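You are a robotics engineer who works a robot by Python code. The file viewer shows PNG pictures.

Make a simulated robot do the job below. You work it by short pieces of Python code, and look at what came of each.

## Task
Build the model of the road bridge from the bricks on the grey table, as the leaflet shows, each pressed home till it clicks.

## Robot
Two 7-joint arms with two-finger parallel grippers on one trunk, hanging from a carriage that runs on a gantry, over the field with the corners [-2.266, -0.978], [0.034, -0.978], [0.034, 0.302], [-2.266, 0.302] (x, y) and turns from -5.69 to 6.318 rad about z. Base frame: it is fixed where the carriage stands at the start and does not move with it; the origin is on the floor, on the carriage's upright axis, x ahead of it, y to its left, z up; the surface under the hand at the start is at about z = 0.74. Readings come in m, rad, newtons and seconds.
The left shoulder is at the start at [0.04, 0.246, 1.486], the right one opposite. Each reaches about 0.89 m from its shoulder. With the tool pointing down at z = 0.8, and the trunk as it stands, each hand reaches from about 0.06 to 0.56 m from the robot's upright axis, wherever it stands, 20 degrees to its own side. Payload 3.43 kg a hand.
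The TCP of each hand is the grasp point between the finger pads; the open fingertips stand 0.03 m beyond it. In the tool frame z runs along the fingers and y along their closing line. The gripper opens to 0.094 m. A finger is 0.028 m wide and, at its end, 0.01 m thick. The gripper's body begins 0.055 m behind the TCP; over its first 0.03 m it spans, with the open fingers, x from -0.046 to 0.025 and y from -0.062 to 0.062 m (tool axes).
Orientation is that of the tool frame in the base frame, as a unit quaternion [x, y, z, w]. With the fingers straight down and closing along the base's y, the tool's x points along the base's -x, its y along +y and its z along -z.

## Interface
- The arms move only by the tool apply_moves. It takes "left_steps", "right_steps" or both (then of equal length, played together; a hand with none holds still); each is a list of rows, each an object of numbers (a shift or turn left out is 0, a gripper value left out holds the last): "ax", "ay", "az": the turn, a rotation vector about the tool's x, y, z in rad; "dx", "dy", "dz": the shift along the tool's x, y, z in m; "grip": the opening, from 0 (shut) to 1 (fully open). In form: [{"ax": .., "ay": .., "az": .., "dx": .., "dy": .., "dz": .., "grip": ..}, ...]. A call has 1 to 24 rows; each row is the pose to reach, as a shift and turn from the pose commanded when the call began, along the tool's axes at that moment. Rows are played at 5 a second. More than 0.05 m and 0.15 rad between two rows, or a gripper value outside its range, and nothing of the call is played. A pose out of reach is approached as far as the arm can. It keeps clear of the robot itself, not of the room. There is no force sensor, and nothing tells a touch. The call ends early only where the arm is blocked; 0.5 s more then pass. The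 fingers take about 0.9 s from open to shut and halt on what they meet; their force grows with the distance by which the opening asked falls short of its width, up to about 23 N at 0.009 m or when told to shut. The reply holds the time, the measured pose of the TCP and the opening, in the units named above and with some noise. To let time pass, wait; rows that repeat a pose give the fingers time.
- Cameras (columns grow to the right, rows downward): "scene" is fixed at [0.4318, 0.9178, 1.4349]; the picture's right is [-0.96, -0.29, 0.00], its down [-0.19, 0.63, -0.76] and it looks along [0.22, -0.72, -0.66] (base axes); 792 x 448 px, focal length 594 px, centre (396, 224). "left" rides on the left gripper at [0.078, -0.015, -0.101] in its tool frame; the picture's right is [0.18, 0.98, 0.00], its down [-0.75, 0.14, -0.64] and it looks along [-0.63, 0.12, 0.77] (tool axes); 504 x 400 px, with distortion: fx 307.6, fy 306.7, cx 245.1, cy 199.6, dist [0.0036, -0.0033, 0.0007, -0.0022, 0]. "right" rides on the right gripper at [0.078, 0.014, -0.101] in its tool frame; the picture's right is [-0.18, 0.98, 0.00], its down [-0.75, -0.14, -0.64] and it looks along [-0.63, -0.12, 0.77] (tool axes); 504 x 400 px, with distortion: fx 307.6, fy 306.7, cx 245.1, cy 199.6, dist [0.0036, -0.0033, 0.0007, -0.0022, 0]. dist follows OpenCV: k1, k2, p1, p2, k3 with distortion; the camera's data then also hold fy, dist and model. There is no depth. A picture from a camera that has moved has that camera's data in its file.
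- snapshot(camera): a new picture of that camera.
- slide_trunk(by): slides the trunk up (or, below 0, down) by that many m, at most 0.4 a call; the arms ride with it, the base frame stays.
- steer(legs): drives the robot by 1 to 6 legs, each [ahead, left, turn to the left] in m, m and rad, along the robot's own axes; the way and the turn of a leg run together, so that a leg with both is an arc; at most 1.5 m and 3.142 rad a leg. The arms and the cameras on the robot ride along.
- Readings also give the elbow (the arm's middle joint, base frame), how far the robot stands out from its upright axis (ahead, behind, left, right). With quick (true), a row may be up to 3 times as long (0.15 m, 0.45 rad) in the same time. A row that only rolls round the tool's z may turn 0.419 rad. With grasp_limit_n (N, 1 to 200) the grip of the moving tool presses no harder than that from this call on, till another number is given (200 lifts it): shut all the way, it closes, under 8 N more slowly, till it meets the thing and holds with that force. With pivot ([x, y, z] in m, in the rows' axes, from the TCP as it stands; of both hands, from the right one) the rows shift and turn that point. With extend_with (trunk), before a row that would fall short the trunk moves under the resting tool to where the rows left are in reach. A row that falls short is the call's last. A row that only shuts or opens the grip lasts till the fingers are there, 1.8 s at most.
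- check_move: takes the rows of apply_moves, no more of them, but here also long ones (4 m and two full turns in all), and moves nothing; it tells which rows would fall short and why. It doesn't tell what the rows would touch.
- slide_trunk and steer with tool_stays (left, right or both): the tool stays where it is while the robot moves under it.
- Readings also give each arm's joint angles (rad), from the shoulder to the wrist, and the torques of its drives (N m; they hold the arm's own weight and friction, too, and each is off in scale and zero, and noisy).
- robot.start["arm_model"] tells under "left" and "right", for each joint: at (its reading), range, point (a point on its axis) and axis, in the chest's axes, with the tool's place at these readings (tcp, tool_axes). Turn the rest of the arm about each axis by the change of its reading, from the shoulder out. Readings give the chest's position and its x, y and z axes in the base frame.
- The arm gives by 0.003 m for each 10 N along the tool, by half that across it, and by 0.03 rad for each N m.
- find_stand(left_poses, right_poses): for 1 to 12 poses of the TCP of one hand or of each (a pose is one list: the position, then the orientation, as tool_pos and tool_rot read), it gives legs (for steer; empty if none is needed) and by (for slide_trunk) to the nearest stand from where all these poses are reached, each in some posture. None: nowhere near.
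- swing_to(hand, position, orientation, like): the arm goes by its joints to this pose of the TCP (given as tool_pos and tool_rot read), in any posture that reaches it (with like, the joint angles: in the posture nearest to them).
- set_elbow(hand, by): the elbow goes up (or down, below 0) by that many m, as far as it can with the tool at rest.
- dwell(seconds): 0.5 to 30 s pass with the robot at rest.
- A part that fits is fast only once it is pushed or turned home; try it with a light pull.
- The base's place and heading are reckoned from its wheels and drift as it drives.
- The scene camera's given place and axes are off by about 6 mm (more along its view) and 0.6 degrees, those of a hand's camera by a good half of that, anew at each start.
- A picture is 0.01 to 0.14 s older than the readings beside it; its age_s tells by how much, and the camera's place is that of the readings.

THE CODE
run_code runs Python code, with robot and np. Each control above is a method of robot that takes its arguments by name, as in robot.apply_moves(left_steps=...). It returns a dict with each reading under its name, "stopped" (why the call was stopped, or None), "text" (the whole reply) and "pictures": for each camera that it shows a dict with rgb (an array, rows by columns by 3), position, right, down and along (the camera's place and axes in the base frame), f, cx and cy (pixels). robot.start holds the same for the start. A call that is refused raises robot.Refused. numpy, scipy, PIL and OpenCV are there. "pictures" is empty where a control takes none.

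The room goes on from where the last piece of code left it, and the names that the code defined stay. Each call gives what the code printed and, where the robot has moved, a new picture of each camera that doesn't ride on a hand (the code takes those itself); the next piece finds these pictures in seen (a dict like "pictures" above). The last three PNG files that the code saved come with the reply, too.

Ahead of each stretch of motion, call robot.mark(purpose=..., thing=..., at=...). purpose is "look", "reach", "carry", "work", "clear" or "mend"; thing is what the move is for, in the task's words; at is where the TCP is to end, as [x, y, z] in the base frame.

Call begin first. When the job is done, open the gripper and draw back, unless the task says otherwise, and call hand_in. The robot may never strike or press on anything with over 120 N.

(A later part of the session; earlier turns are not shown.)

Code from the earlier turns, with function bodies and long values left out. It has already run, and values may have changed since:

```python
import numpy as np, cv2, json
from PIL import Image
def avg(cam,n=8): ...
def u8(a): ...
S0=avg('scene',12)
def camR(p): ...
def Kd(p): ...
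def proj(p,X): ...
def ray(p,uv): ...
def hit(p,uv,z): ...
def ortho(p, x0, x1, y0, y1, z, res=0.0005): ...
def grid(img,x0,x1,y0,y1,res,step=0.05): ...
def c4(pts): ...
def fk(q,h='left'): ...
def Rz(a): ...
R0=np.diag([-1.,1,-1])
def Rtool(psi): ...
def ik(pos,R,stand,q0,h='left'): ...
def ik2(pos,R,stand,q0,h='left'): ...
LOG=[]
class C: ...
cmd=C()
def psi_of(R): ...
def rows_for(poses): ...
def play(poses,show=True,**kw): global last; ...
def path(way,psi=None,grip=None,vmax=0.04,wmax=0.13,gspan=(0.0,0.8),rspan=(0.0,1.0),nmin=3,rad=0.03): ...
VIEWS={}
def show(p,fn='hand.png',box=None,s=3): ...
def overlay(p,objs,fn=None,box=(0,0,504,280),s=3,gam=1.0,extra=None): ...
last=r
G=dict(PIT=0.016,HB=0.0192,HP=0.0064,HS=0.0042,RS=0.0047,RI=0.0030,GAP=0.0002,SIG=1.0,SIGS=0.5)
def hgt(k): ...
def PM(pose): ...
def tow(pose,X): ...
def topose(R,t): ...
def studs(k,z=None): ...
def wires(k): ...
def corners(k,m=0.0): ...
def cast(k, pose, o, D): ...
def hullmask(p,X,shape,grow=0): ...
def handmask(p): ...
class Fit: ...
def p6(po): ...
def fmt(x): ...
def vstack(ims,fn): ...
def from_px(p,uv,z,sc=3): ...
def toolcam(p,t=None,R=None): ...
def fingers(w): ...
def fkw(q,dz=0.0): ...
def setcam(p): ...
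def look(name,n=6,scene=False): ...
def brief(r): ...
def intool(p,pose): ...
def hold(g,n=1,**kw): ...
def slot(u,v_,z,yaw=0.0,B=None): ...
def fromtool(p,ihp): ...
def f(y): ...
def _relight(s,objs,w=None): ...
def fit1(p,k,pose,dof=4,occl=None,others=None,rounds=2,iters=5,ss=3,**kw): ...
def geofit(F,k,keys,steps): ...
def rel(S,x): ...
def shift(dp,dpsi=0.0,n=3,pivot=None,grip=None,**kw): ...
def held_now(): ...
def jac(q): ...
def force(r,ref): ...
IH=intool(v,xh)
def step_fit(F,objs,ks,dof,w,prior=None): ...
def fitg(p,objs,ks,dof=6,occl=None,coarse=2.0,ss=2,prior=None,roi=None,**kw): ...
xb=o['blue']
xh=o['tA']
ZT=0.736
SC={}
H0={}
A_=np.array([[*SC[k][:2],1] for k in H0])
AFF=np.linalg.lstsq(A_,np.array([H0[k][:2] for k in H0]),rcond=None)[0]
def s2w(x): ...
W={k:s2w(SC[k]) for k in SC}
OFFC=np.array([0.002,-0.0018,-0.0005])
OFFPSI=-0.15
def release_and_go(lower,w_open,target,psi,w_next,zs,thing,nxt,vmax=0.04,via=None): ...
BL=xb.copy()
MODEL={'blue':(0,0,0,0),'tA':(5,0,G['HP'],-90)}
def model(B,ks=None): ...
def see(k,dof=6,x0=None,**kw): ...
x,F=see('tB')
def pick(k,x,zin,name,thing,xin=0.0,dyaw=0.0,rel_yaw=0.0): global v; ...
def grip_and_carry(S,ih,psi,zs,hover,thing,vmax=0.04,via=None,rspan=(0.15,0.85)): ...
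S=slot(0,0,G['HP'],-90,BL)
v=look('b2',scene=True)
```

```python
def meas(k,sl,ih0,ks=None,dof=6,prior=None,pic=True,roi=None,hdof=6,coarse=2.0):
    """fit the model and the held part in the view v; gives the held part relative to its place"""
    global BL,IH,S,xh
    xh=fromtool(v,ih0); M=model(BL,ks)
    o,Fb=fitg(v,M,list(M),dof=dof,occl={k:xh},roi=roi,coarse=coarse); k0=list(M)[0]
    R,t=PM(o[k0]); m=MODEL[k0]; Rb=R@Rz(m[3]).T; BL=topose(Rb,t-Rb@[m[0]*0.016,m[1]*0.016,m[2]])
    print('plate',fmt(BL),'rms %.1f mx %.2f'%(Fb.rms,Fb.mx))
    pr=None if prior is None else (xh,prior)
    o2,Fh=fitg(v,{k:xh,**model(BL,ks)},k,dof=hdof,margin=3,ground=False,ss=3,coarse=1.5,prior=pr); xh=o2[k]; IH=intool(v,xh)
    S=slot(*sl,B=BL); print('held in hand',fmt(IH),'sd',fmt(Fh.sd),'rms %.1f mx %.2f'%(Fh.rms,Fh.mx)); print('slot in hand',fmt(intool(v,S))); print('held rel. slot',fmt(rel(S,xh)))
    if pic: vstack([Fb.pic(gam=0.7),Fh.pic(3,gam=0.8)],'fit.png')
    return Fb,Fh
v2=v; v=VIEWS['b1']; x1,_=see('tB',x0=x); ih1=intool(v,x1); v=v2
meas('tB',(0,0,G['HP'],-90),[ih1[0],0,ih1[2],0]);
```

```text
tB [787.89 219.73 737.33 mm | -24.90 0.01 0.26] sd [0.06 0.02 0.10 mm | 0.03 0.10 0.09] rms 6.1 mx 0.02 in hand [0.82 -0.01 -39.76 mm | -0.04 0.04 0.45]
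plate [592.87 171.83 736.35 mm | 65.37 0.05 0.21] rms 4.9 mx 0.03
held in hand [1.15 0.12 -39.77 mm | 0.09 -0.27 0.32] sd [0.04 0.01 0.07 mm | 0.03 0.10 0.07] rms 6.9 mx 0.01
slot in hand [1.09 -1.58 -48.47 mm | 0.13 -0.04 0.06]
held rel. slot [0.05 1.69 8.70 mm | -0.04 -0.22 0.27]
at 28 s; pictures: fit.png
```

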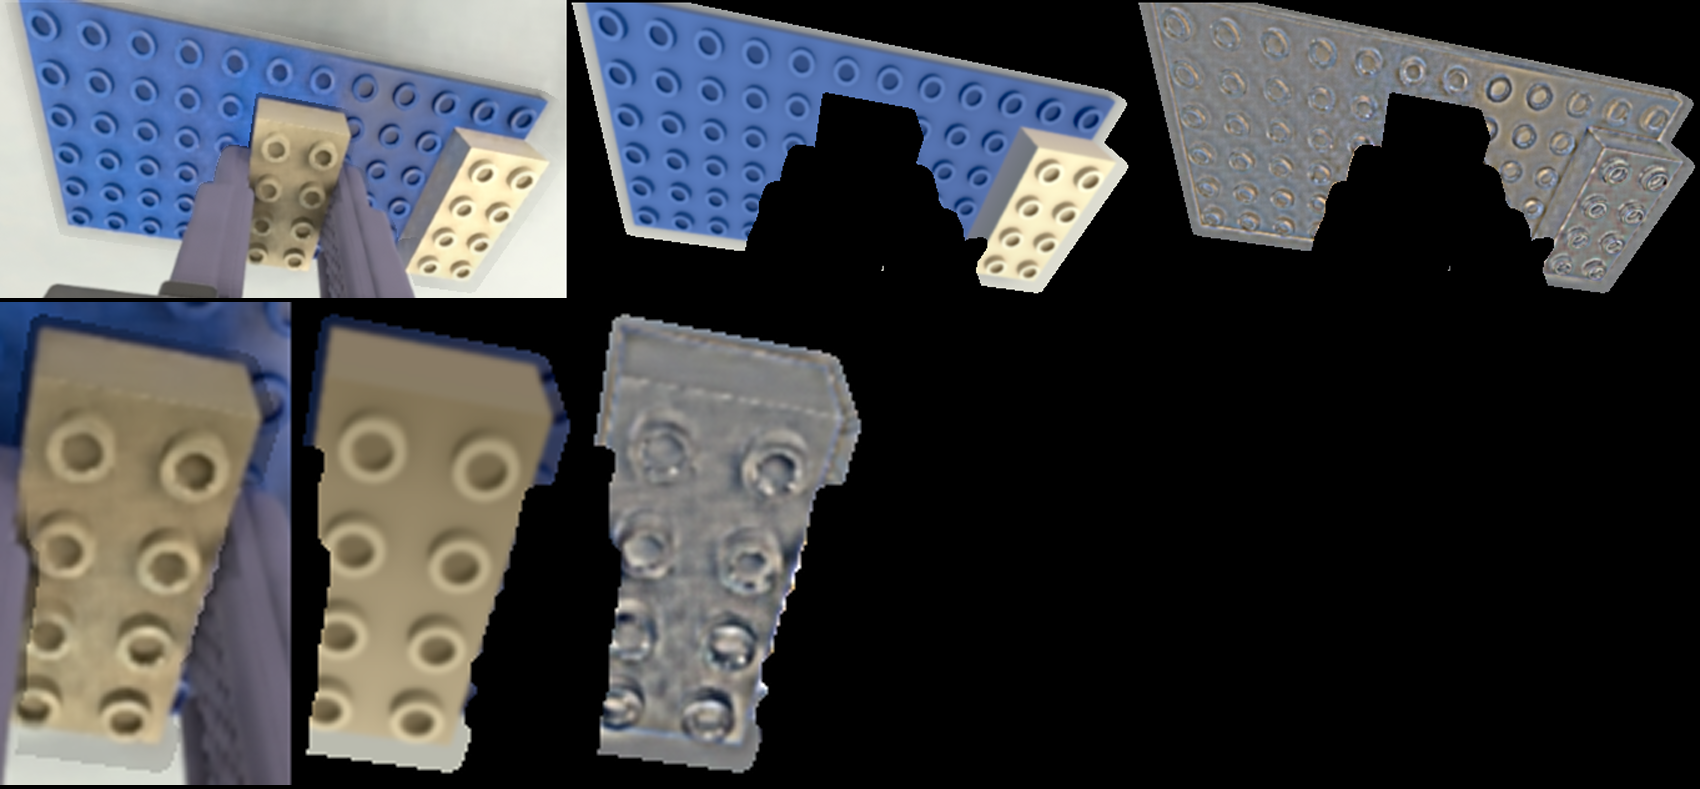

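```python
def approach(zrel,bias=(0,0,0),n=3):
    r_=rel(S,xh); d=Rz(S[3])@(np.array([0,0,zrel])+np.array(bias)-r_[:3])
    return shift(d,-r_[3],n=n,pivot=xh[:3]-OFFC)
approach(0.005,(-0.0001,-0.0001,0)); ref=last
v=look('b3',4)
```

```text
t 28.6 w 0.0306 trunk [-0.459, 0.322] q [-0.016, -0.124, 0.942, 1.794, -0.48, -1.698, 0.257] tq [5.63, 6.59, -1.38, 7.39, -0.02, -0.12, 0.03]
   fk [592.1 172.2 787.1] psi -24.74 fk-cmd [ 1.8 -1.3  0.4] [-0.07 -0.01 -0.28]
   meas-cmd mm [ 3.7 -1.   0.1] deg [ 0.    0.   -0.36]
at 29 s; pictures: scene
```

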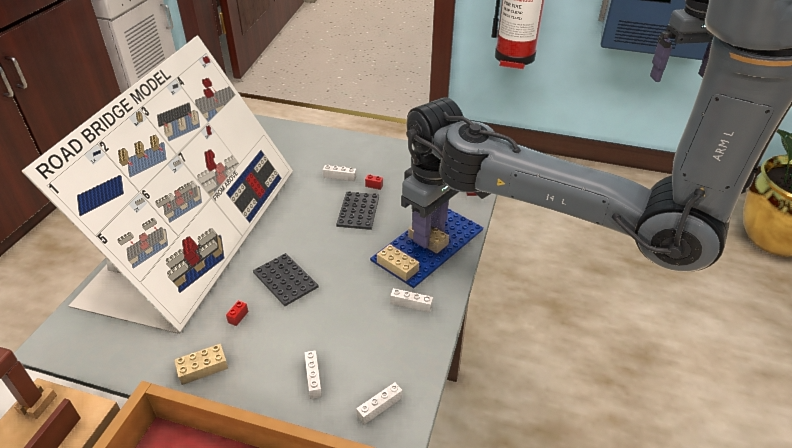

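```python
meas('tB',(0,0,G['HP'],-90),IH,pic=False);
```

```text
plate [592.40 171.45 736.03 mm | 65.34 -0.00 0.23] rms 4.9 mx 0.02
held in hand [1.20 0.12 -39.82 mm | 0.10 -0.26 0.28] sd [0.05 0.01 0.08 mm | 0.03 0.10 0.07] rms 7.0 mx 0.02
slot in hand [0.62 -0.50 -44.63 mm | 0.07 -0.04 0.25]
held rel. slot [0.55 0.61 4.80 mm | 0.02 -0.22 0.03]
at 29 s; pictures: none, as the robot has not moved
```

```python
def press(thing,over=0.014,pull=0.002,bias=(0,0,0),gain=1.0,do_pull=True):
    global ref
    r_=rel(S,xh); d=gain*Rz(S[3])@np.r_[np.array(bias[:2])-r_[:2],0]; h=r_[2]-bias[2]; dpsi=-r_[3]
    d=d+(Rz(dpsi)-np.eye(3))@(cmd.p-(xh[:3]-OFFC)); d[2]=0; R=Rz(dpsi)@cmd.R; p=cmd.p+d; seat=p-[0,0,h]; ref=last
    robot.mark(purpose='work',thing=thing,at=[float(c) for c in seat+OFFC])
    zs=[max(h-0.001,0.0042),0.002,-0.002,-over*0.55,-over,-over]
    r=play([(seat+[0,0,z],R,cmd.g) for z in zs]); print('force',force(r,ref)); cmd.seat=seat
    if do_pull: tug(pull)
def tug(pull=0.002):
    z0=cmd.p[2]-cmd.seat[2]
    r=play([(cmd.seat+[0,0,z],cmd.R,cmd.g) for z in [z0*0.5,-0.001,pull]]); print('force',force(r,ref))
press('second tan pier brick',bias=(0,-0.0001,0.0003))
v=look('b4',4,scene=True)
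```

```text
t 30.0 w 0.0306 trunk [-0.459, 0.322] q [-0.024, -0.113, 0.925, 1.773, -0.475, -1.681, 0.269] tq [1.82, 1.56, 0.0, -0.56, 0.23, 1.89, 0.17]
   fk [592.5 170.3 780.8] psi -24.81 fk-cmd [ 3.  -2.8 12.6] [ 0.1   0.01 -0.32]
   meas-cmd mm [ 4.6 -2.3 12.5] deg [ 0.14  0.09 -0.34]
force [  6.5  -2.7 -27.2]
t 30.9 w 0.0306 trunk [-0.459, 0.322] q [-0.024, -0.119, 0.929, 1.785, -0.469, -1.688, 0.267] tq [5.28, 7.17, -1.18, 8.17, 0.09, -0.12, 0.1]
   fk [591.5 171.4 783.5] psi -24.31 fk-cmd [ 2.  -1.6 -0.7] [ 0.06 -0.01  0.17]
   meas-cmd mm [ 2.5 -2.3 -0.6] deg [0.   0.   0.11]
force [-0.5  1.3  2.2]
at 31 s; pictures: scene
```

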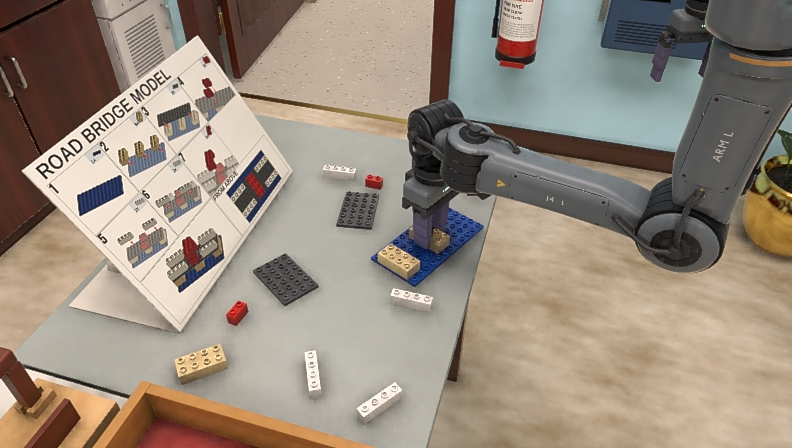

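```python
BL[2]+=0.002
meas('tB',(0,0,G['HP'],-90),IH,pic=False); show(v,box=(0,0,504,280))
```

```text
plate [592.38 171.35 738.71 mm | 65.95 0.02 0.22] rms 4.6 mx 0.02
held in hand [0.76 0.16 -37.88 mm | 0.19 -0.20 0.12] sd [0.05 0.01 0.09 mm | 0.03 0.10 0.08] rms 6.3 mx 0.02
slot in hand [0.87 0.24 -38.35 mm | 0.26 -0.13 0.18]
held rel. slot [-0.11 -0.08 0.47 mm | -0.07 -0.07 -0.06]
at 31 s; pictures: hand.png
```

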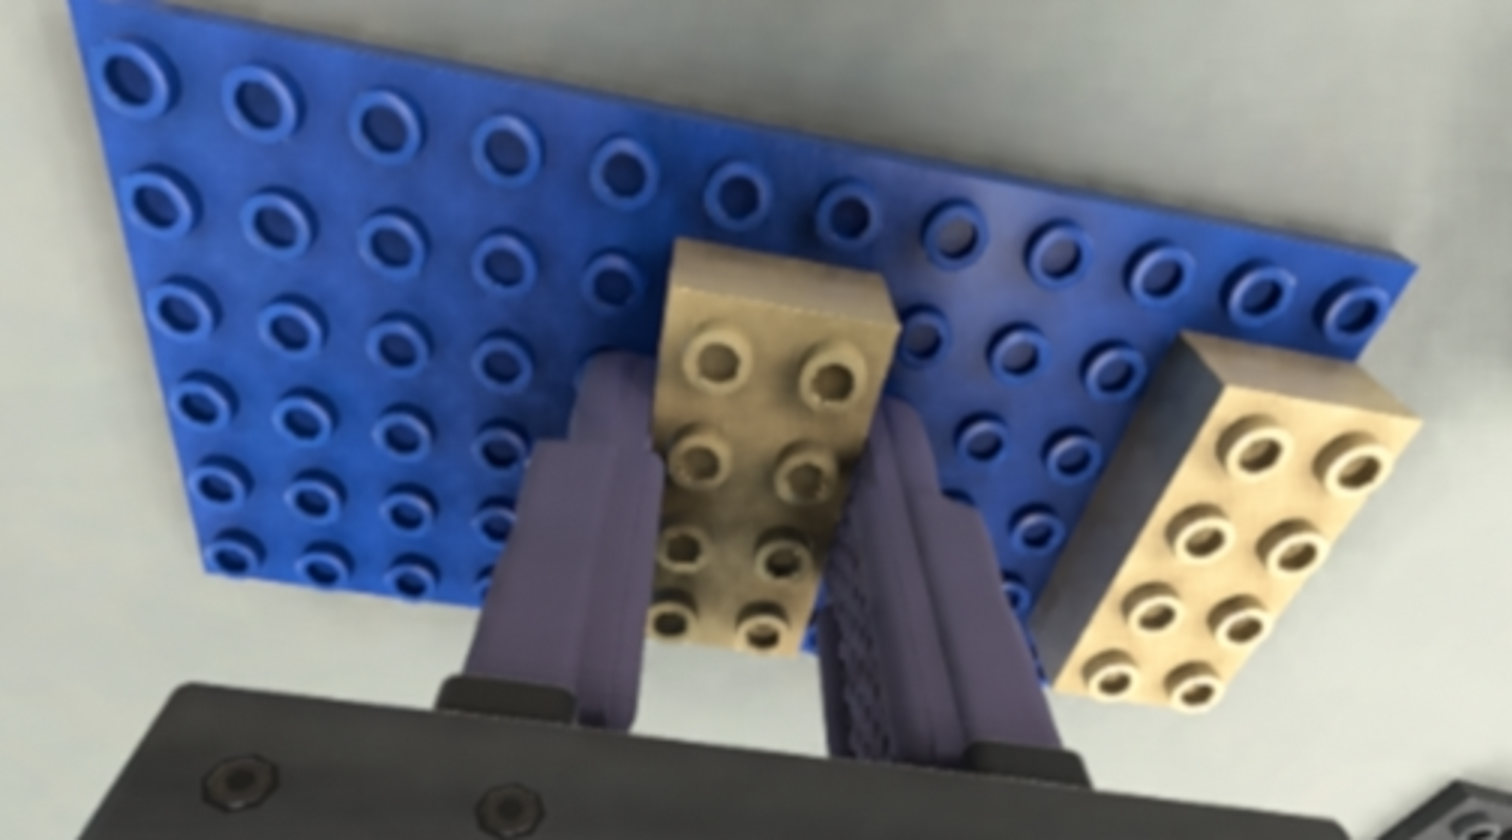

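```python
pl=robot.start['pictures']['left']
for z in [0.76,0.78,0.80,0.82]:
    print(z,'left',hit(pl,[[335,137],[318,190]],z).round(3).tolist(),'scene',hit(S0,[[142,383],[370,446]],z).round(3).tolist())
b=hit(S0,[[180.5,331.5],[292.8,170.5]],0.74); print(b.round(3))
for z in [0.95,0.98,1.0,1.02]:
    tp=hit(S0,[[22.2,170.3],[197.3,35.3]],z); print(z,tp.round(3).tolist(),np.linalg.norm(tp[0]-tp[1]).round(3),np.linalg.norm(tp[0]-b[0]).round(3))
Image.fromarray(pl['rgb']).crop((230,90,504,290)).resize((1096,800),Image.BICUBIC).save('z.png')
```

```text
0.76 left [[0.522, 0.583, 0.76], [0.609, 0.59, 0.76]] scene [[0.885, 0.576, 0.76], [0.567, 0.575, 0.76]]
0.78 left [[0.512, 0.574, 0.78], [0.595, 0.581, 0.78]] scene [[0.871, 0.587, 0.78], [0.563, 0.585, 0.78]]
0.8 left [[0.503, 0.566, 0.8], [0.581, 0.573, 0.8]] scene [[0.858, 0.597, 0.8], [0.559, 0.595, 0.8]]
0.82 left [[0.494, 0.558, 0.82], [0.566, 0.564, 0.82]] scene [[0.844, 0.607, 0.82], [0.555, 0.605, 0.82]]
[[0.896 0.473 0.74 ]
 [0.904 0.053 0.74 ]]
0.95 [[1.122, 0.421, 0.95], [1.127, -0.048, 0.95]] 0.47 0.313
0.98 [[1.079, 0.452, 0.98], [1.084, 0.011, 0.98]] 0.441 0.302
1.0 [[1.051, 0.473, 1.0], [1.055, 0.051, 1.0]] 0.421 0.302
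1.02 [[1.022, 0.493, 1.02], [1.027, 0.091, 1.02]] 0.402 0.308
at 31 s; pictures: z.png
```

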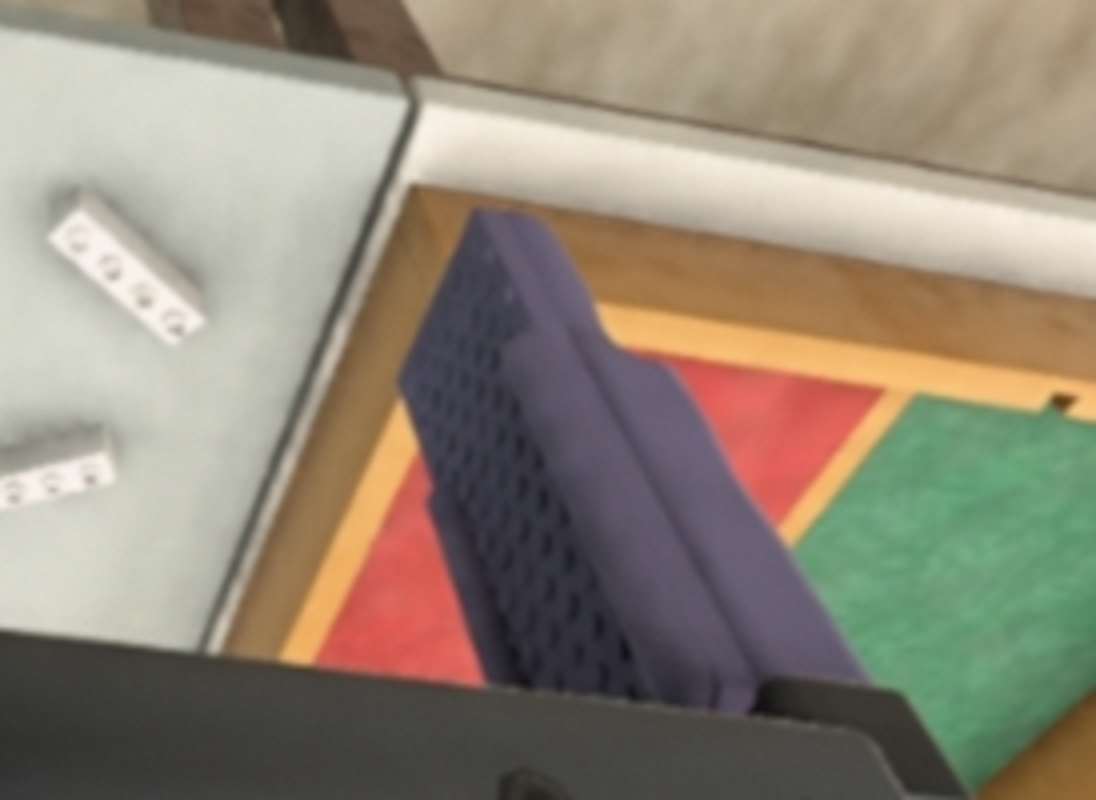

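```python
MODEL['tB']=(0,0,G['HP'],-90); BL[2]=ZT; BL[4:]=0
release_and_go(0.003,0.048,[*W['tC'][:2],ZT+0.072],W['tC'][3],0.054,0.825,'second tan pier brick','third tan pier brick')
v=look('c0',scene=True); overlay(v,{k:W[k] for k in['tC','R1']},'o.png');
```

```text
opened 0.0475
17 left hand would fall short: row 4, 5, 6, 7, 8 (row 4: the arm would meet the robot's body; short by 0.025 m and 0.0 rad; another posture of the arm reaches the last pose; with extend_with the robot looks for a place from which the rows are in reach)
at 32 s; pictures: scene, o.png
```

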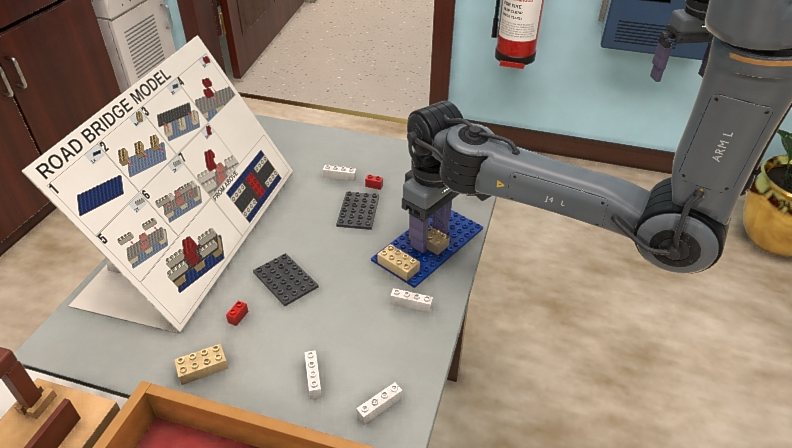

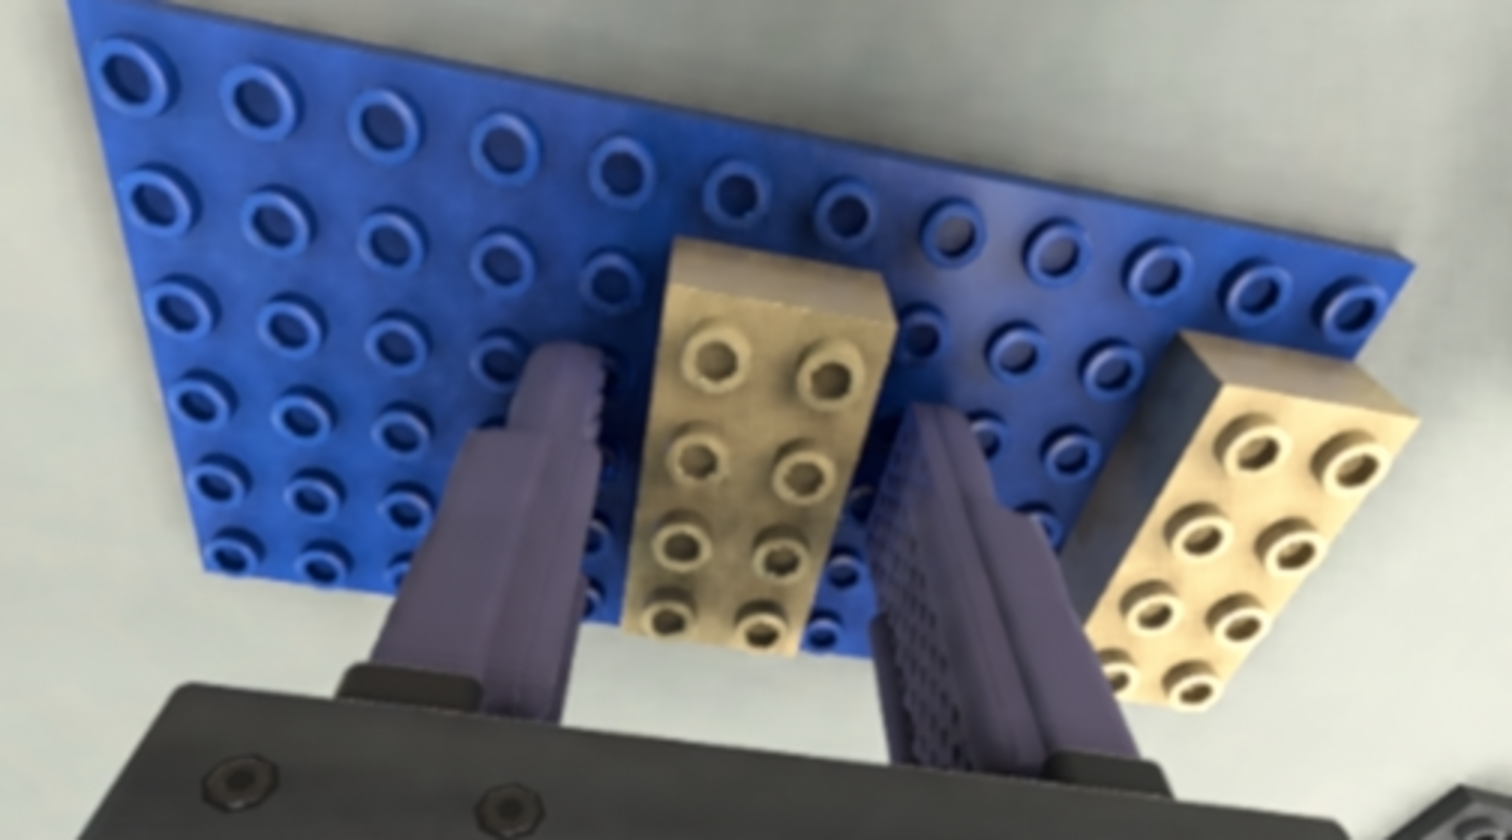

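```python
x,F=see('tC'); vstack([F.pic(3)],'fit.png')
```

```text
Traceback (most recent call last):
  File "code39", line 1, in <module>
    x,F=see('tC'); vstack([F.pic(3)],'fit.png')
        ~~~^^^^^^
  File "code30", line 3, in see
    o,F=fitg(v,{k:W[k] if x0 is None else x0},k,dof=dof,ss=3,**kw); x=o[k]; print(k,fmt(x),'sd',fmt(F.sd),'rms %.1f mx %.2f'%(F.rms,F.mx),'in hand',fmt(intool(v,x))); return x,F
        ~~~~^^^^^^^^^^^^^^^^^^^^^^^^^^^^^^^^^^^^^^^^^^^^^^^^^^^^^^
  File "code23", line 36, in fitg
    F=Fit(p,objs,roi_keys=roi or ks,occl=occl,ss=2 if stage<2 else ss,hp=3.0 if stage else 6.0,**kw); w=np.ones(F.n)
ValueError: zero-size array to reduction operation minimum which has no identity
at 32 s; pictures: none, as the robot has not moved
```

```python
print(last['text'])
p=cmd.p.copy(); tg=np.array([*W['tC'][:2],ZT+0.072])-OFFC
for name,way,rs in [('low',[[p[0],p[1],0.812],[tg[0],tg[1],0.812]],(0.2,0.95)),('out',[[p[0],p[1],0.82],[0.70,0.22,0.82],tg],(0.2,0.95)),('out2',[[p[0],p[1],0.82],[0.74,0.25,0.82],tg],(0.2,0.95)),('late',[[p[0],p[1],0.82],tg],(0.4,1.0)),('early',[[p[0],p[1],0.82],tg],(0.15,0.75))]:
    po=path(way,psi=W['tC'][3],grip=0.054/0.094,rspan=rs,gspan=(0.3,0.8)); print(name,len(po),robot.check_move(left_steps=rows_for(po))['text'])
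```

```text
time_s: 31.8
left_tool_pos: [0.5925, 0.1717, 0.7809]
left_tool_rot: [0.211, 0.977, 0.001, 0.0]
left_width: 0.0475
left_joint angles: [-0.026, -0.115, 0.927, 1.778, -0.469, -1.682, 0.269]
left_joint torques: [6.45, 6.43, -1.1, 7.93, -0.04, 0.1, 0.08]
left_elbow: [0.2561, 0.2859, 0.9659]
right_tool_pos: [0.1963, -0.3283, 0.9024]
right_tool_rot: [0.548, 0.837, 0.0, 0.0]
right_width: 0.094
right_joint angles: [0.578, -0.173, -0.274, 1.192, 0.042, -1.792, 0.283]
right_joint torques: [19.41, -6.21, -0.34, 8.72, 0.29, 0.06, 0.19]
right_elbow: [-0.0424, -0.0608, 1.044]
left joints allow a turn about the tool's z of: [3.84, -4.014]
trunk travel left (down, up): [-0.459, 0.322]
robot x, y, heading: [0.0269, 0.2399, -1.158]
stands out: [0.636, 0.094, 0.547, 0.312]
chest position: [0.0241, 0.2378, 1.3058]
chest axes: [[0.4007, -0.9162, 0.0], [0.9162, 0.4007, 0.0], [0.0, 0.0, 1.0]]
low 16 every row is in reach
out 16 every row is in reach
out2 16 left hand would fall short: row 4 (row 4: the arm would meet the robot's body; short by 0.009 m and 0.0 rad; another posture of the arm reaches the last pose; with extend_with the robot looks for a place from which the rows are in reach)
late 20 left hand would fall short: row 4, 5, 6, 7, 8, 9, 10, 11, 12 (row 4: the arm would meet the robot's body; short by 0.004 m and 0.0 rad; another posture of the arm reaches the last pose; with extend_with the robot looks for a place from which the rows are in reach)
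early 20 every row is in reach
at 32 s; pictures: scene
```

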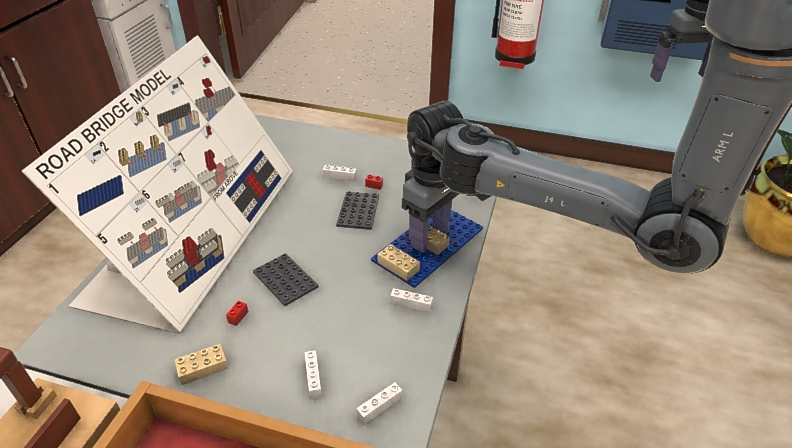

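```python
def travel(ways,psi,grip=None,rspans=((0.2,0.95),(0.15,0.75),(0.35,1.0)),gspan=(0.3,0.8),vmax=0.04,rad=0.025):
    for way in ways:
        for rs in rspans:
            try: po=path(way,psi=psi,grip=grip,rspan=rs,gspan=gspan,vmax=vmax,rad=rad)
            except AssertionError: continue
            ck=robot.check_move(left_steps=rows_for(po))['text']
            if 'every row' in ck: print(len(po),'rows',rs); return play(po)
            print('no:',ck[:200])
    raise RuntimeError('no path')
travel([[[p[0],p[1],0.82],tg]],W['tC'][3]-OFFPSI,0.054/0.094,rspans=[(0.15,0.8),(0.15,0.75)],rad=0.03)
v=look('c0',scene=True); overlay(v,{k:W[k] for k in['tC']},'o.png');
```

```text
19 rows (0.15, 0.8)
t 33.1 w 0.0475 trunk [-0.459, 0.322] q [0.03, -0.136, 1.004, 1.864, -0.463, -1.789, 0.197] tq [5.22, 7.39, -2.04, 8.18, 0.03, 0.12, 0.1]
   fk [600.  183.5 817.8] psi -23.39 fk-cmd [-227.6 -330.6    9.3] [-1.100e-01  4.000e-02 -6.597e+01]
   meas-cmd mm [-225.9 -331.4    9.5] deg [-1.100e-01 -4.000e-02 -6.602e+01]
at 33 s; pictures: scene, o.png
```

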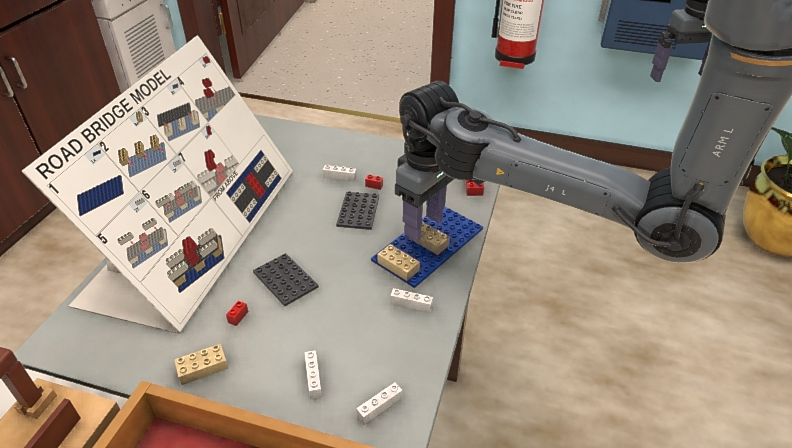

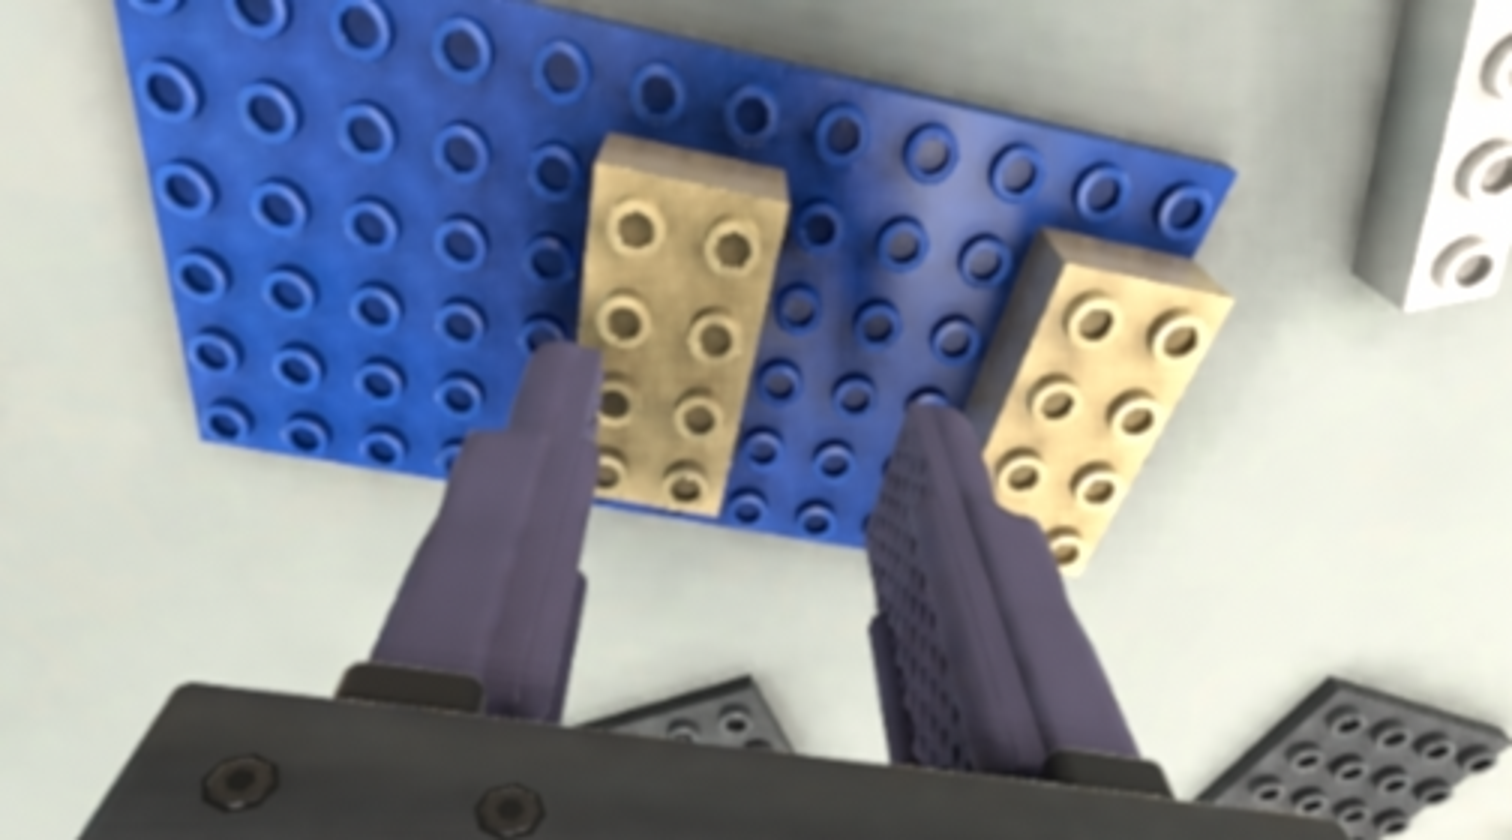

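```python
x,F=see('tC'); vstack([F.pic(3)],'fit.png')
```

```text
Traceback (most recent call last):
  File "code42", line 1, in <module>
    x,F=see('tC'); vstack([F.pic(3)],'fit.png')
        ~~~^^^^^^
  File "code30", line 3, in see
    o,F=fitg(v,{k:W[k] if x0 is None else x0},k,dof=dof,ss=3,**kw); x=o[k]; print(k,fmt(x),'sd',fmt(F.sd),'rms %.1f mx %.2f'%(F.rms,F.mx),'in hand',fmt(intool(v,x))); return x,F
        ~~~~^^^^^^^^^^^^^^^^^^^^^^^^^^^^^^^^^^^^^^^^^^^^^^^^^^^^^^
  File "code23", line 36, in fitg
    F=Fit(p,objs,roi_keys=roi or ks,occl=occl,ss=2 if stage<2 else ss,hp=3.0 if stage else 6.0,**kw); w=np.ones(F.n)
ValueError: zero-size array to reduction operation minimum which has no identity
at 33 s; pictures: none, as the robot has not moved
```

```python
print(last['text']); print([k for k in last])
```

```text
time_s: 33.1
left_tool_pos: [0.6017, 0.1827, 0.818]
left_tool_rot: [0.203, 0.979, -0.001, 0.0]
left_width: 0.0475
left_joint angles: [0.03, -0.136, 1.004, 1.864, -0.463, -1.789, 0.197]
left_joint torques: [5.22, 7.39, -2.04, 8.18, 0.03, 0.12, 0.1]
left_elbow: [0.2579, 0.268, 0.9669]
left hand out of reach, approached as far as the arm can: row 4 (row 4: the arm would meet the robot's body; short by 0.007 m and 0.0 rad)
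right_tool_pos: [0.1961, -0.3284, 0.9023]
right_tool_rot: [0.548, 0.837, 0.0, 0.0]
right_width: 0.094
right_joint angles: [0.578, -0.173, -0.274, 1.192, 0.042, -1.792, 0.283]
right_joint torques: [19.49, -6.42, -0.47, 8.85, 0.27, 0.07, 0.18]
right_elbow: [-0.0424, -0.0608, 1.044]
left joints allow a turn about the tool's z of: [0.0, -3.84]
trunk travel left (down, up): [-0.459, 0.322]
robot x, y, heading: [0.0269, 0.24, -1.158]
stands out: [0.636, 0.094, 0.561, 0.313]
chest position: [0.024, 0.2378, 1.3058]
chest axes: [[0.4007, -0.9162, 0.0], [0.9162, 0.4007, -0.0001], [0.0001, 0.0, 1.0]]
['stopped', 'text', 'time_s', 'left_tool_pos', 'left_tool_rot', 'left_width', 'left_joint angles', 'left_joint torques', 'left_elbow', 'left hand out of reach, approached as far as the arm can', 'right_tool_pos', 'right_tool_rot', 'right_width', 'right_joint angles', 'right_joint torques', 'right_elbow', "left joints allow a turn about the tool's z of", 'trunk travel left (down, up)', 'robot x, y, heading', 'stands out', 'chest position', 'chest axes', 'pictures']
at 33 s; pictures: none, as the robot has not moved
```

```python
def resync(psi=None):
    P,R=fkw(last['left_joint angles']); Pm=np.array(last['left_tool_pos'])-[0.001,-0.0003,0.0008]
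    cmd.p=(P+Pm)/2-OFFC; cmd.psi=psi_of(R)-OFFPSI if psi is None else psi; cmd.R=Rtool(cmd.psi)
_play=play
def play(poses,show=True,**kw):
    r=_play(poses,show,**kw); bad=[k for k in r if 'out of reach' in k]
    if bad or r['stopped']:
        print('SHORT',[r[k] for k in bad],r['stopped']); resync(); cmd.g=cmd.g; raise RuntimeError('fell short')
    return r
t_=4/19; e_=(t_-0.15)/0.65; psi4=psi_of(LOG[-2][1])+(W['tC'][3]-OFFPSI-psi_of(LOG[-2][1]))*(e_**2/0.5/0.75); print(psi4)
resync(psi4); cmd.g=0.048/0.094; print(cmd.p)
robot.mark(purpose='reach',thing='third tan pier brick',at=[float(c) for c in tg+OFFC])
travel([[tg]],W['tC'][3]-OFFPSI,0.054/0.094,rspans=[(0.0,0.8)])
v=look('c0',scene=True); overlay(v,{k:W[k] for k in['tC']},'o.png');
```

```text
-22.934474316188172
[0.59833355 0.18503783 0.81802049]
15 rows (0.0, 0.8)
t 36.4 w 0.0535 trunk [-0.459, 0.322] q [0.044, 0.75, 1.504, 0.672, -0.045, -1.426, 0.419] tq [0.15, 23.6, -0.76, 8.34, -0.06, 0.06, 0.05]
   fk [831.8 512.1 805.4] psi 42.29 fk-cmd [ 4.2 -2.  -3.1] [-0.32  0.06 -0.3 ]
   meas-cmd mm [ 5.7 -1.2 -2.8] deg [-0.36 -0.02 -0.24]
at 36 s; pictures: scene, o.png
```

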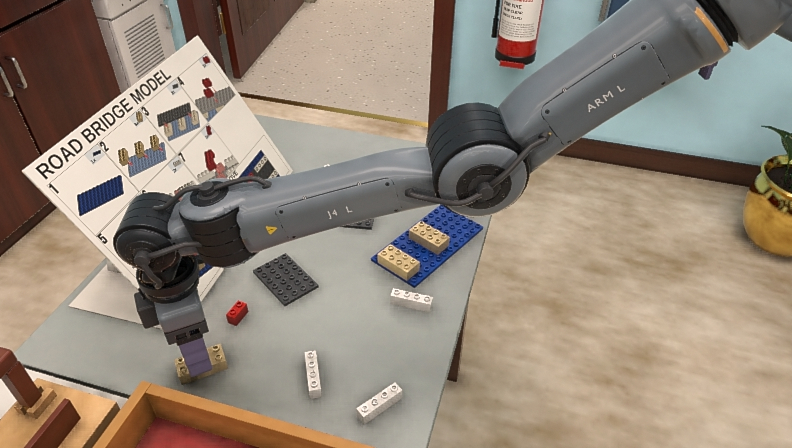

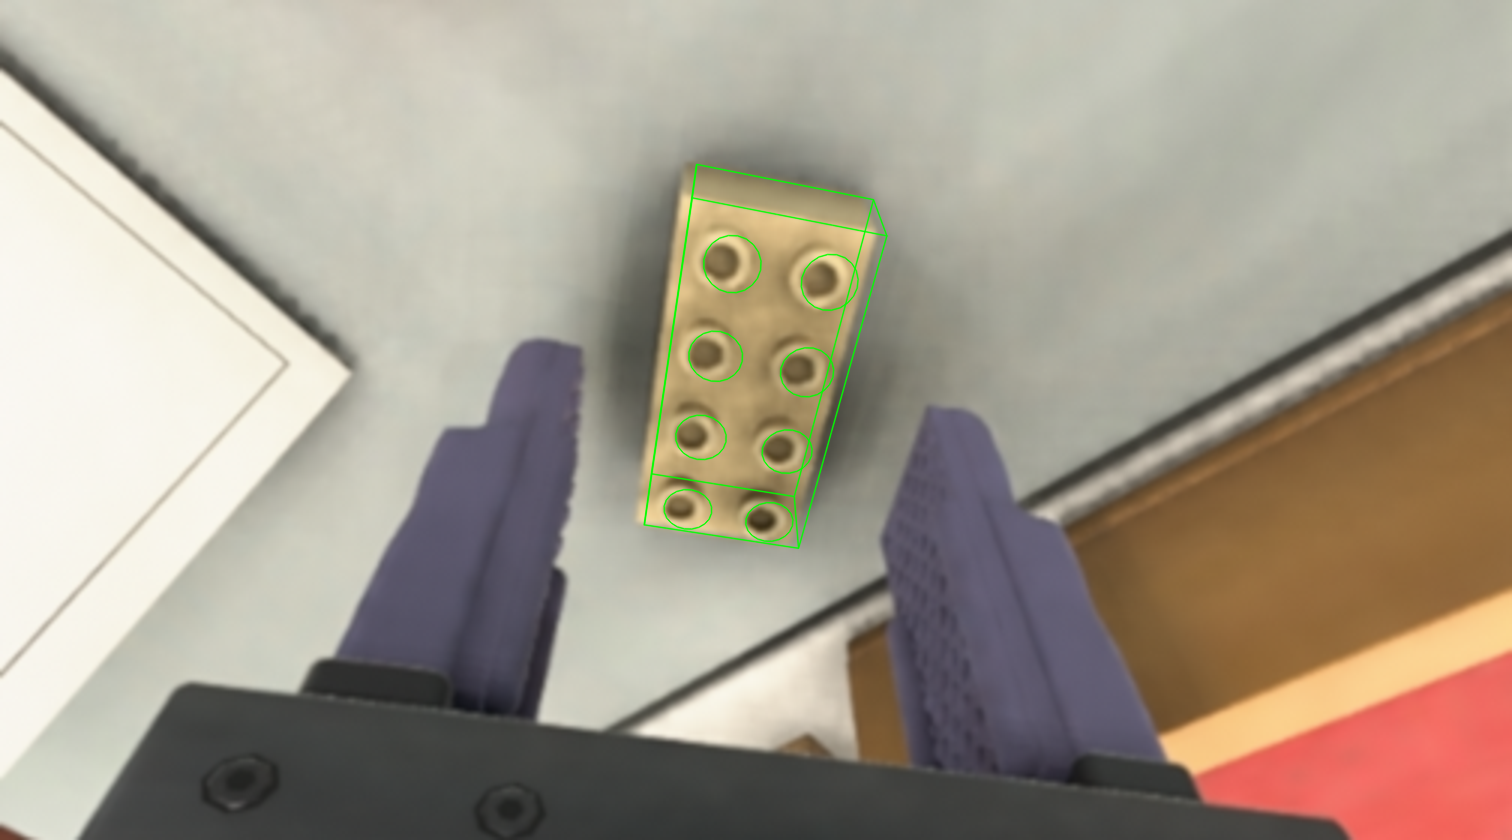

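```python
x,F=see('tC'); x4,_=see('tC',dof=4,x0=x[:4])
```

```text
tC [830.27 510.29 736.73 mm | 42.68 -0.69 0.24] sd [0.03 0.04 0.11 mm | 0.03 0.11 0.10] rms 5.5 mx 0.02 in hand [-2.01 -0.12 -68.65 mm | 0.39 -0.16 0.38]
tC [830.53 510.77 736.19 mm | 42.66 0.00 0.00] sd [0.02 0.03 0.07 mm | 0.03 0.00 0.00] rms 5.6 mx 0.02 in hand [-1.49 0.06 -69.19 mm | 0.37 0.20 -0.26]
at 36 s; pictures: none, as the robot has not moved
```

```python
assert np.abs(intool(v,x)[:2]).max()<0.005
pick('tC',x,-0.0385,'c1','third tan pier brick')
hold(0.0,show=False); print('gripped',last['left_width'])
S=slot(-5,0,G['HP'],-90,BL); tg=S[:3]+[0,0,0.0385]
robot.mark(purpose='carry',thing='third tan pier brick',at=[float(c) for c in tg])
tg=tg+[0,0,0.009]-OFFC; p=cmd.p.copy()
travel([[[p[0],p[1],0.82],[0.66,0.15,0.814],[tg[0],tg[1],0.806],tg]],S[3]-OFFPSI,rspans=[(0.15,0.9),(0.2,0.95)],rad=0.05)
v=look('c2',scene=True); overlay(v,{**model(BL),'tC#':fromtool(v,[0,0,-0.0385,0])},'o.png');
```

```text
gripped 0.0307
19 rows (0.15, 0.9)
t 42.6 w 0.0307 trunk [-0.459, 0.322] q [-0.047, -0.099, 0.682, 1.789, -0.379, -1.702, 0.421] tq [7.05, 5.07, -1.23, 8.8, -0.04, 0.04, 0.02]
   fk [559.2 100.1 788.4] psi -24.46 fk-cmd [ 1.5 -0.  -2. ] [ 0.14  0.1  -0.56]
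   meas-cmd mm [ 2.7 -1.7 -2.4] deg [ 0.02  0.11 -0.7 ]
at 43 s; pictures: scene, o.png
```

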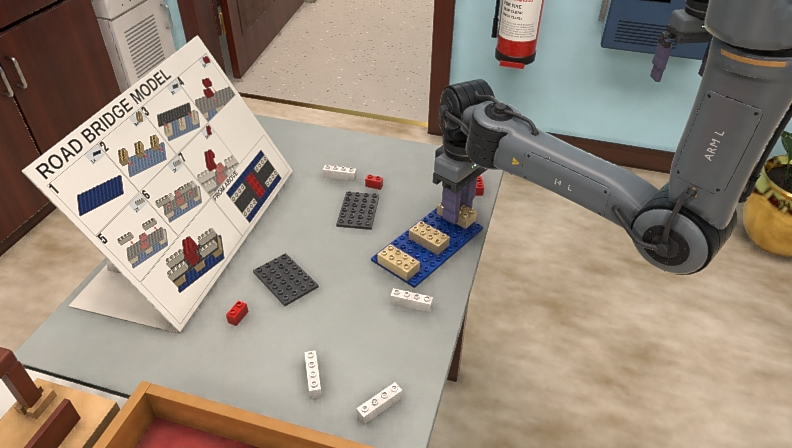

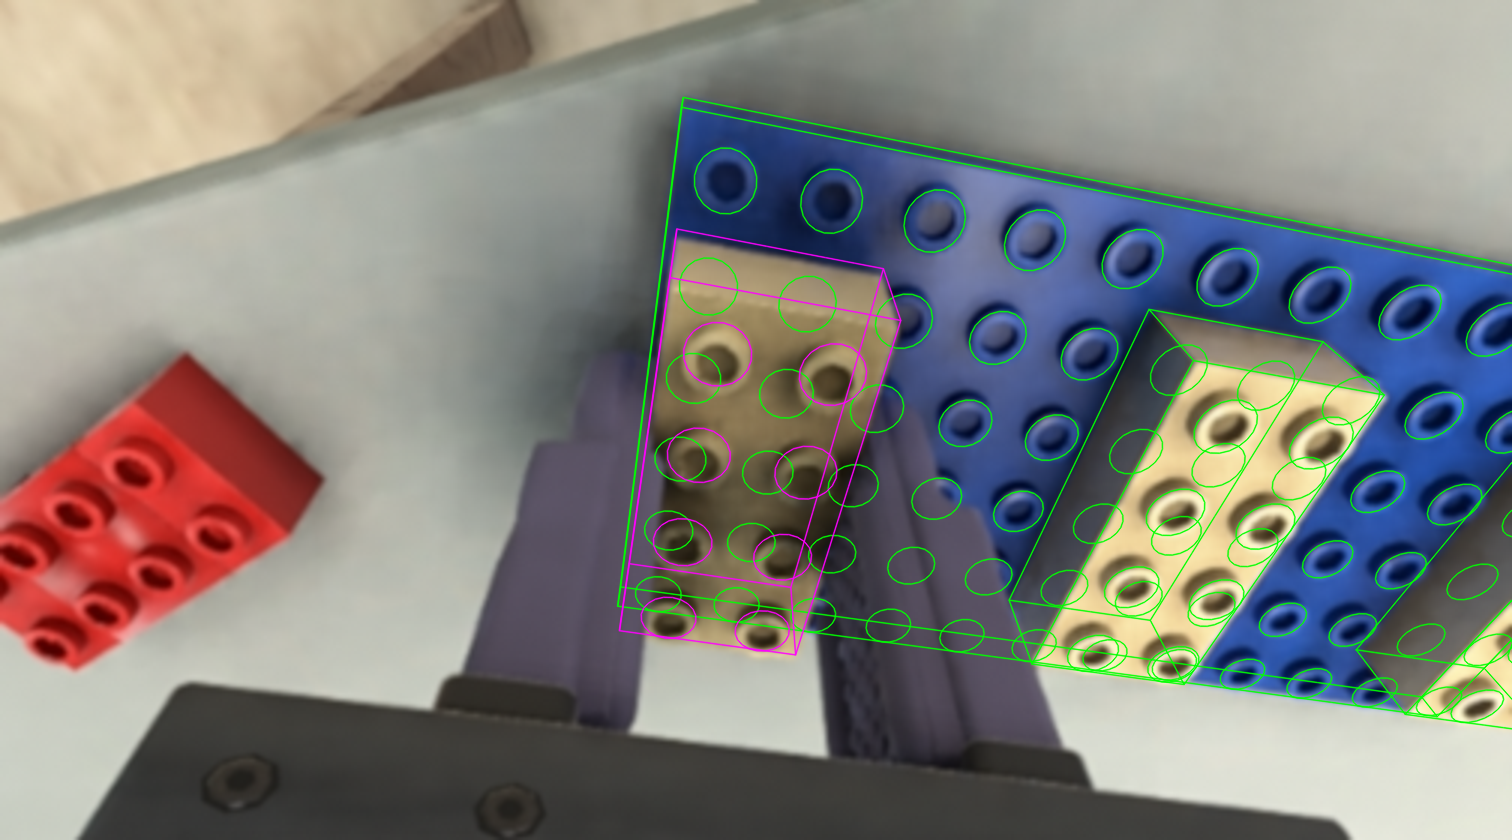

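```python
v2=v; v=VIEWS['c1']; x1,_=see('tC',x0=x); ih1=intool(v,x1); v=v2
meas('tC',(-5,0,G['HP'],-90),[ih1[0],0,ih1[2],0],pic=False);
show(v,'z.png',box=(0,100,130,240),s=8)
```

```text
tC [830.61 510.82 736.91 mm | 42.69 -0.16 0.21] sd [0.03 0.04 0.08 mm | 0.03 0.09 0.08] rms 6.8 mx 0.01 in hand [0.71 0.57 -38.90 mm | 0.43 0.22 0.14]
plate [592.13 171.43 736.49 mm | 65.91 0.06 0.33] rms 5.6 mx 0.02
held in hand [0.90 0.06 -37.70 mm | 0.29 -0.19 0.14] sd [0.03 0.01 0.07 mm | 0.04 0.11 0.07] rms 6.7 mx 0.03
slot in hand [1.07 -1.49 -45.43 mm | 0.37 -0.17 0.18]
held rel. slot [-0.18 1.53 7.74 mm | -0.08 -0.02 -0.04]
at 43 s; pictures: z.png
```

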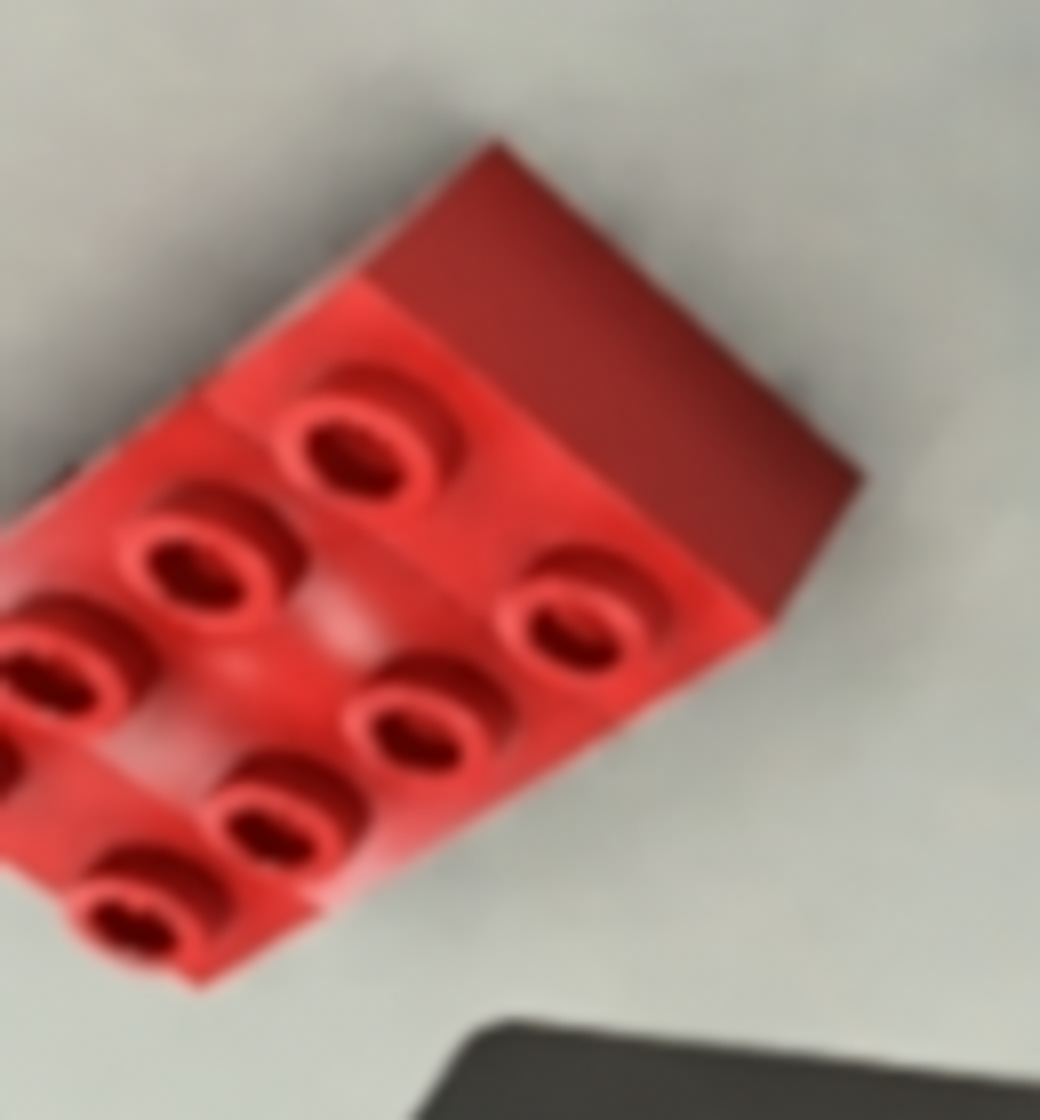

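```python
approach(0.0053,(-0.0001,-0.0002,0),n=2); v=look('c3',4)
```

```text
t 43.2 w 0.0307 trunk [-0.459, 0.322] q [-0.047, -0.096, 0.674, 1.782, -0.377, -1.696, 0.426] tq [6.39, 5.56, -1.43, 8.42, 0.01, 0.07, 0.11]
   fk [558.7  97.6 786.7] psi -24.54 fk-cmd [ 1.5 -0.9 -1.3] [ 0.08  0.08 -0.72]
   meas-cmd mm [ 1.1 -1.  -2.9] deg [ 0.02  0.11 -0.77]
at 43 s; pictures: scene
```

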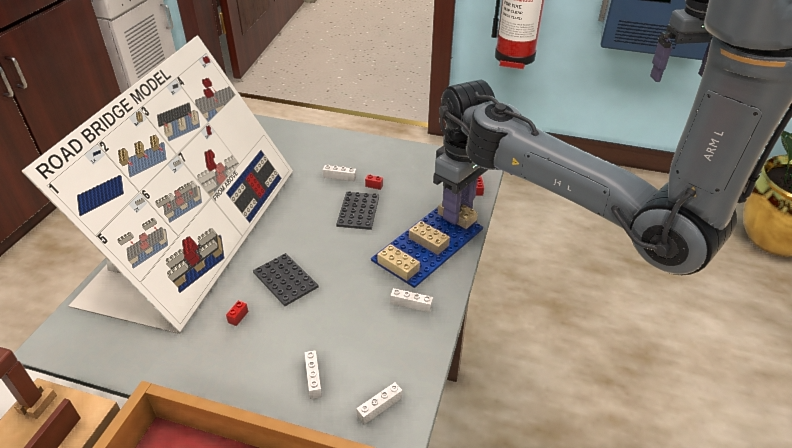

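```python
meas('tC',(-5,0,G['HP'],-90),IH,pic=False);
```

```text
plate [592.28 170.85 736.73 mm | 65.87 0.02 0.35] rms 5.5 mx 0.02
held in hand [0.96 0.05 -37.75 mm | 0.20 -0.24 -0.05] sd [0.04 0.01 0.08 mm | 0.04 0.12 0.08] rms 6.6 mx 0.01
slot in hand [0.81 0.61 -43.39 mm | 0.41 -0.16 0.22]
held rel. slot [0.13 -0.57 5.64 mm | -0.21 -0.08 -0.27]
at 43 s; pictures: none, as the robot has not moved
```

```python
press('third tan pier brick',over=0.013,bias=(-0.0001,-0.0001,0.0007),gain=0.85); v=look('c4',4,scene=True)
```

```text
t 44.6 w 0.0307 trunk [-0.459, 0.322] q [-0.049, -0.091, 0.672, 1.765, -0.37, -1.681, 0.431] tq [1.15, 2.49, 0.12, 0.04, 0.31, 1.64, 0.08]
   fk [559.5  98.1 781. ] psi -24.02 fk-cmd [ 2.3 -0.8 11. ] [ 0.06  0.2  -0.41]
   meas-cmd mm [ 4.5  0.3 12.6] deg [ 0.05  0.22 -0.4 ]
force [  7.1  -3.2 -27.9]
t 45.5 w 0.0307 trunk [-0.459, 0.322] q [-0.052, -0.098, 0.675, 1.78, -0.368, -1.686, 0.428] tq [7.06, 4.95, -1.3, 8.45, -0.08, -0.06, 0.01]
   fk [558.2  98.9 784.1] psi -23.86 fk-cmd [ 1.1  0.  -1. ] [-0.12  0.07 -0.24]
   meas-cmd mm [-0.2  0.3 -2.1] deg [-0.09  0.14 -0.4 ]
force [-0.6 -0.7  0.5]
at 46 s; pictures: scene
```

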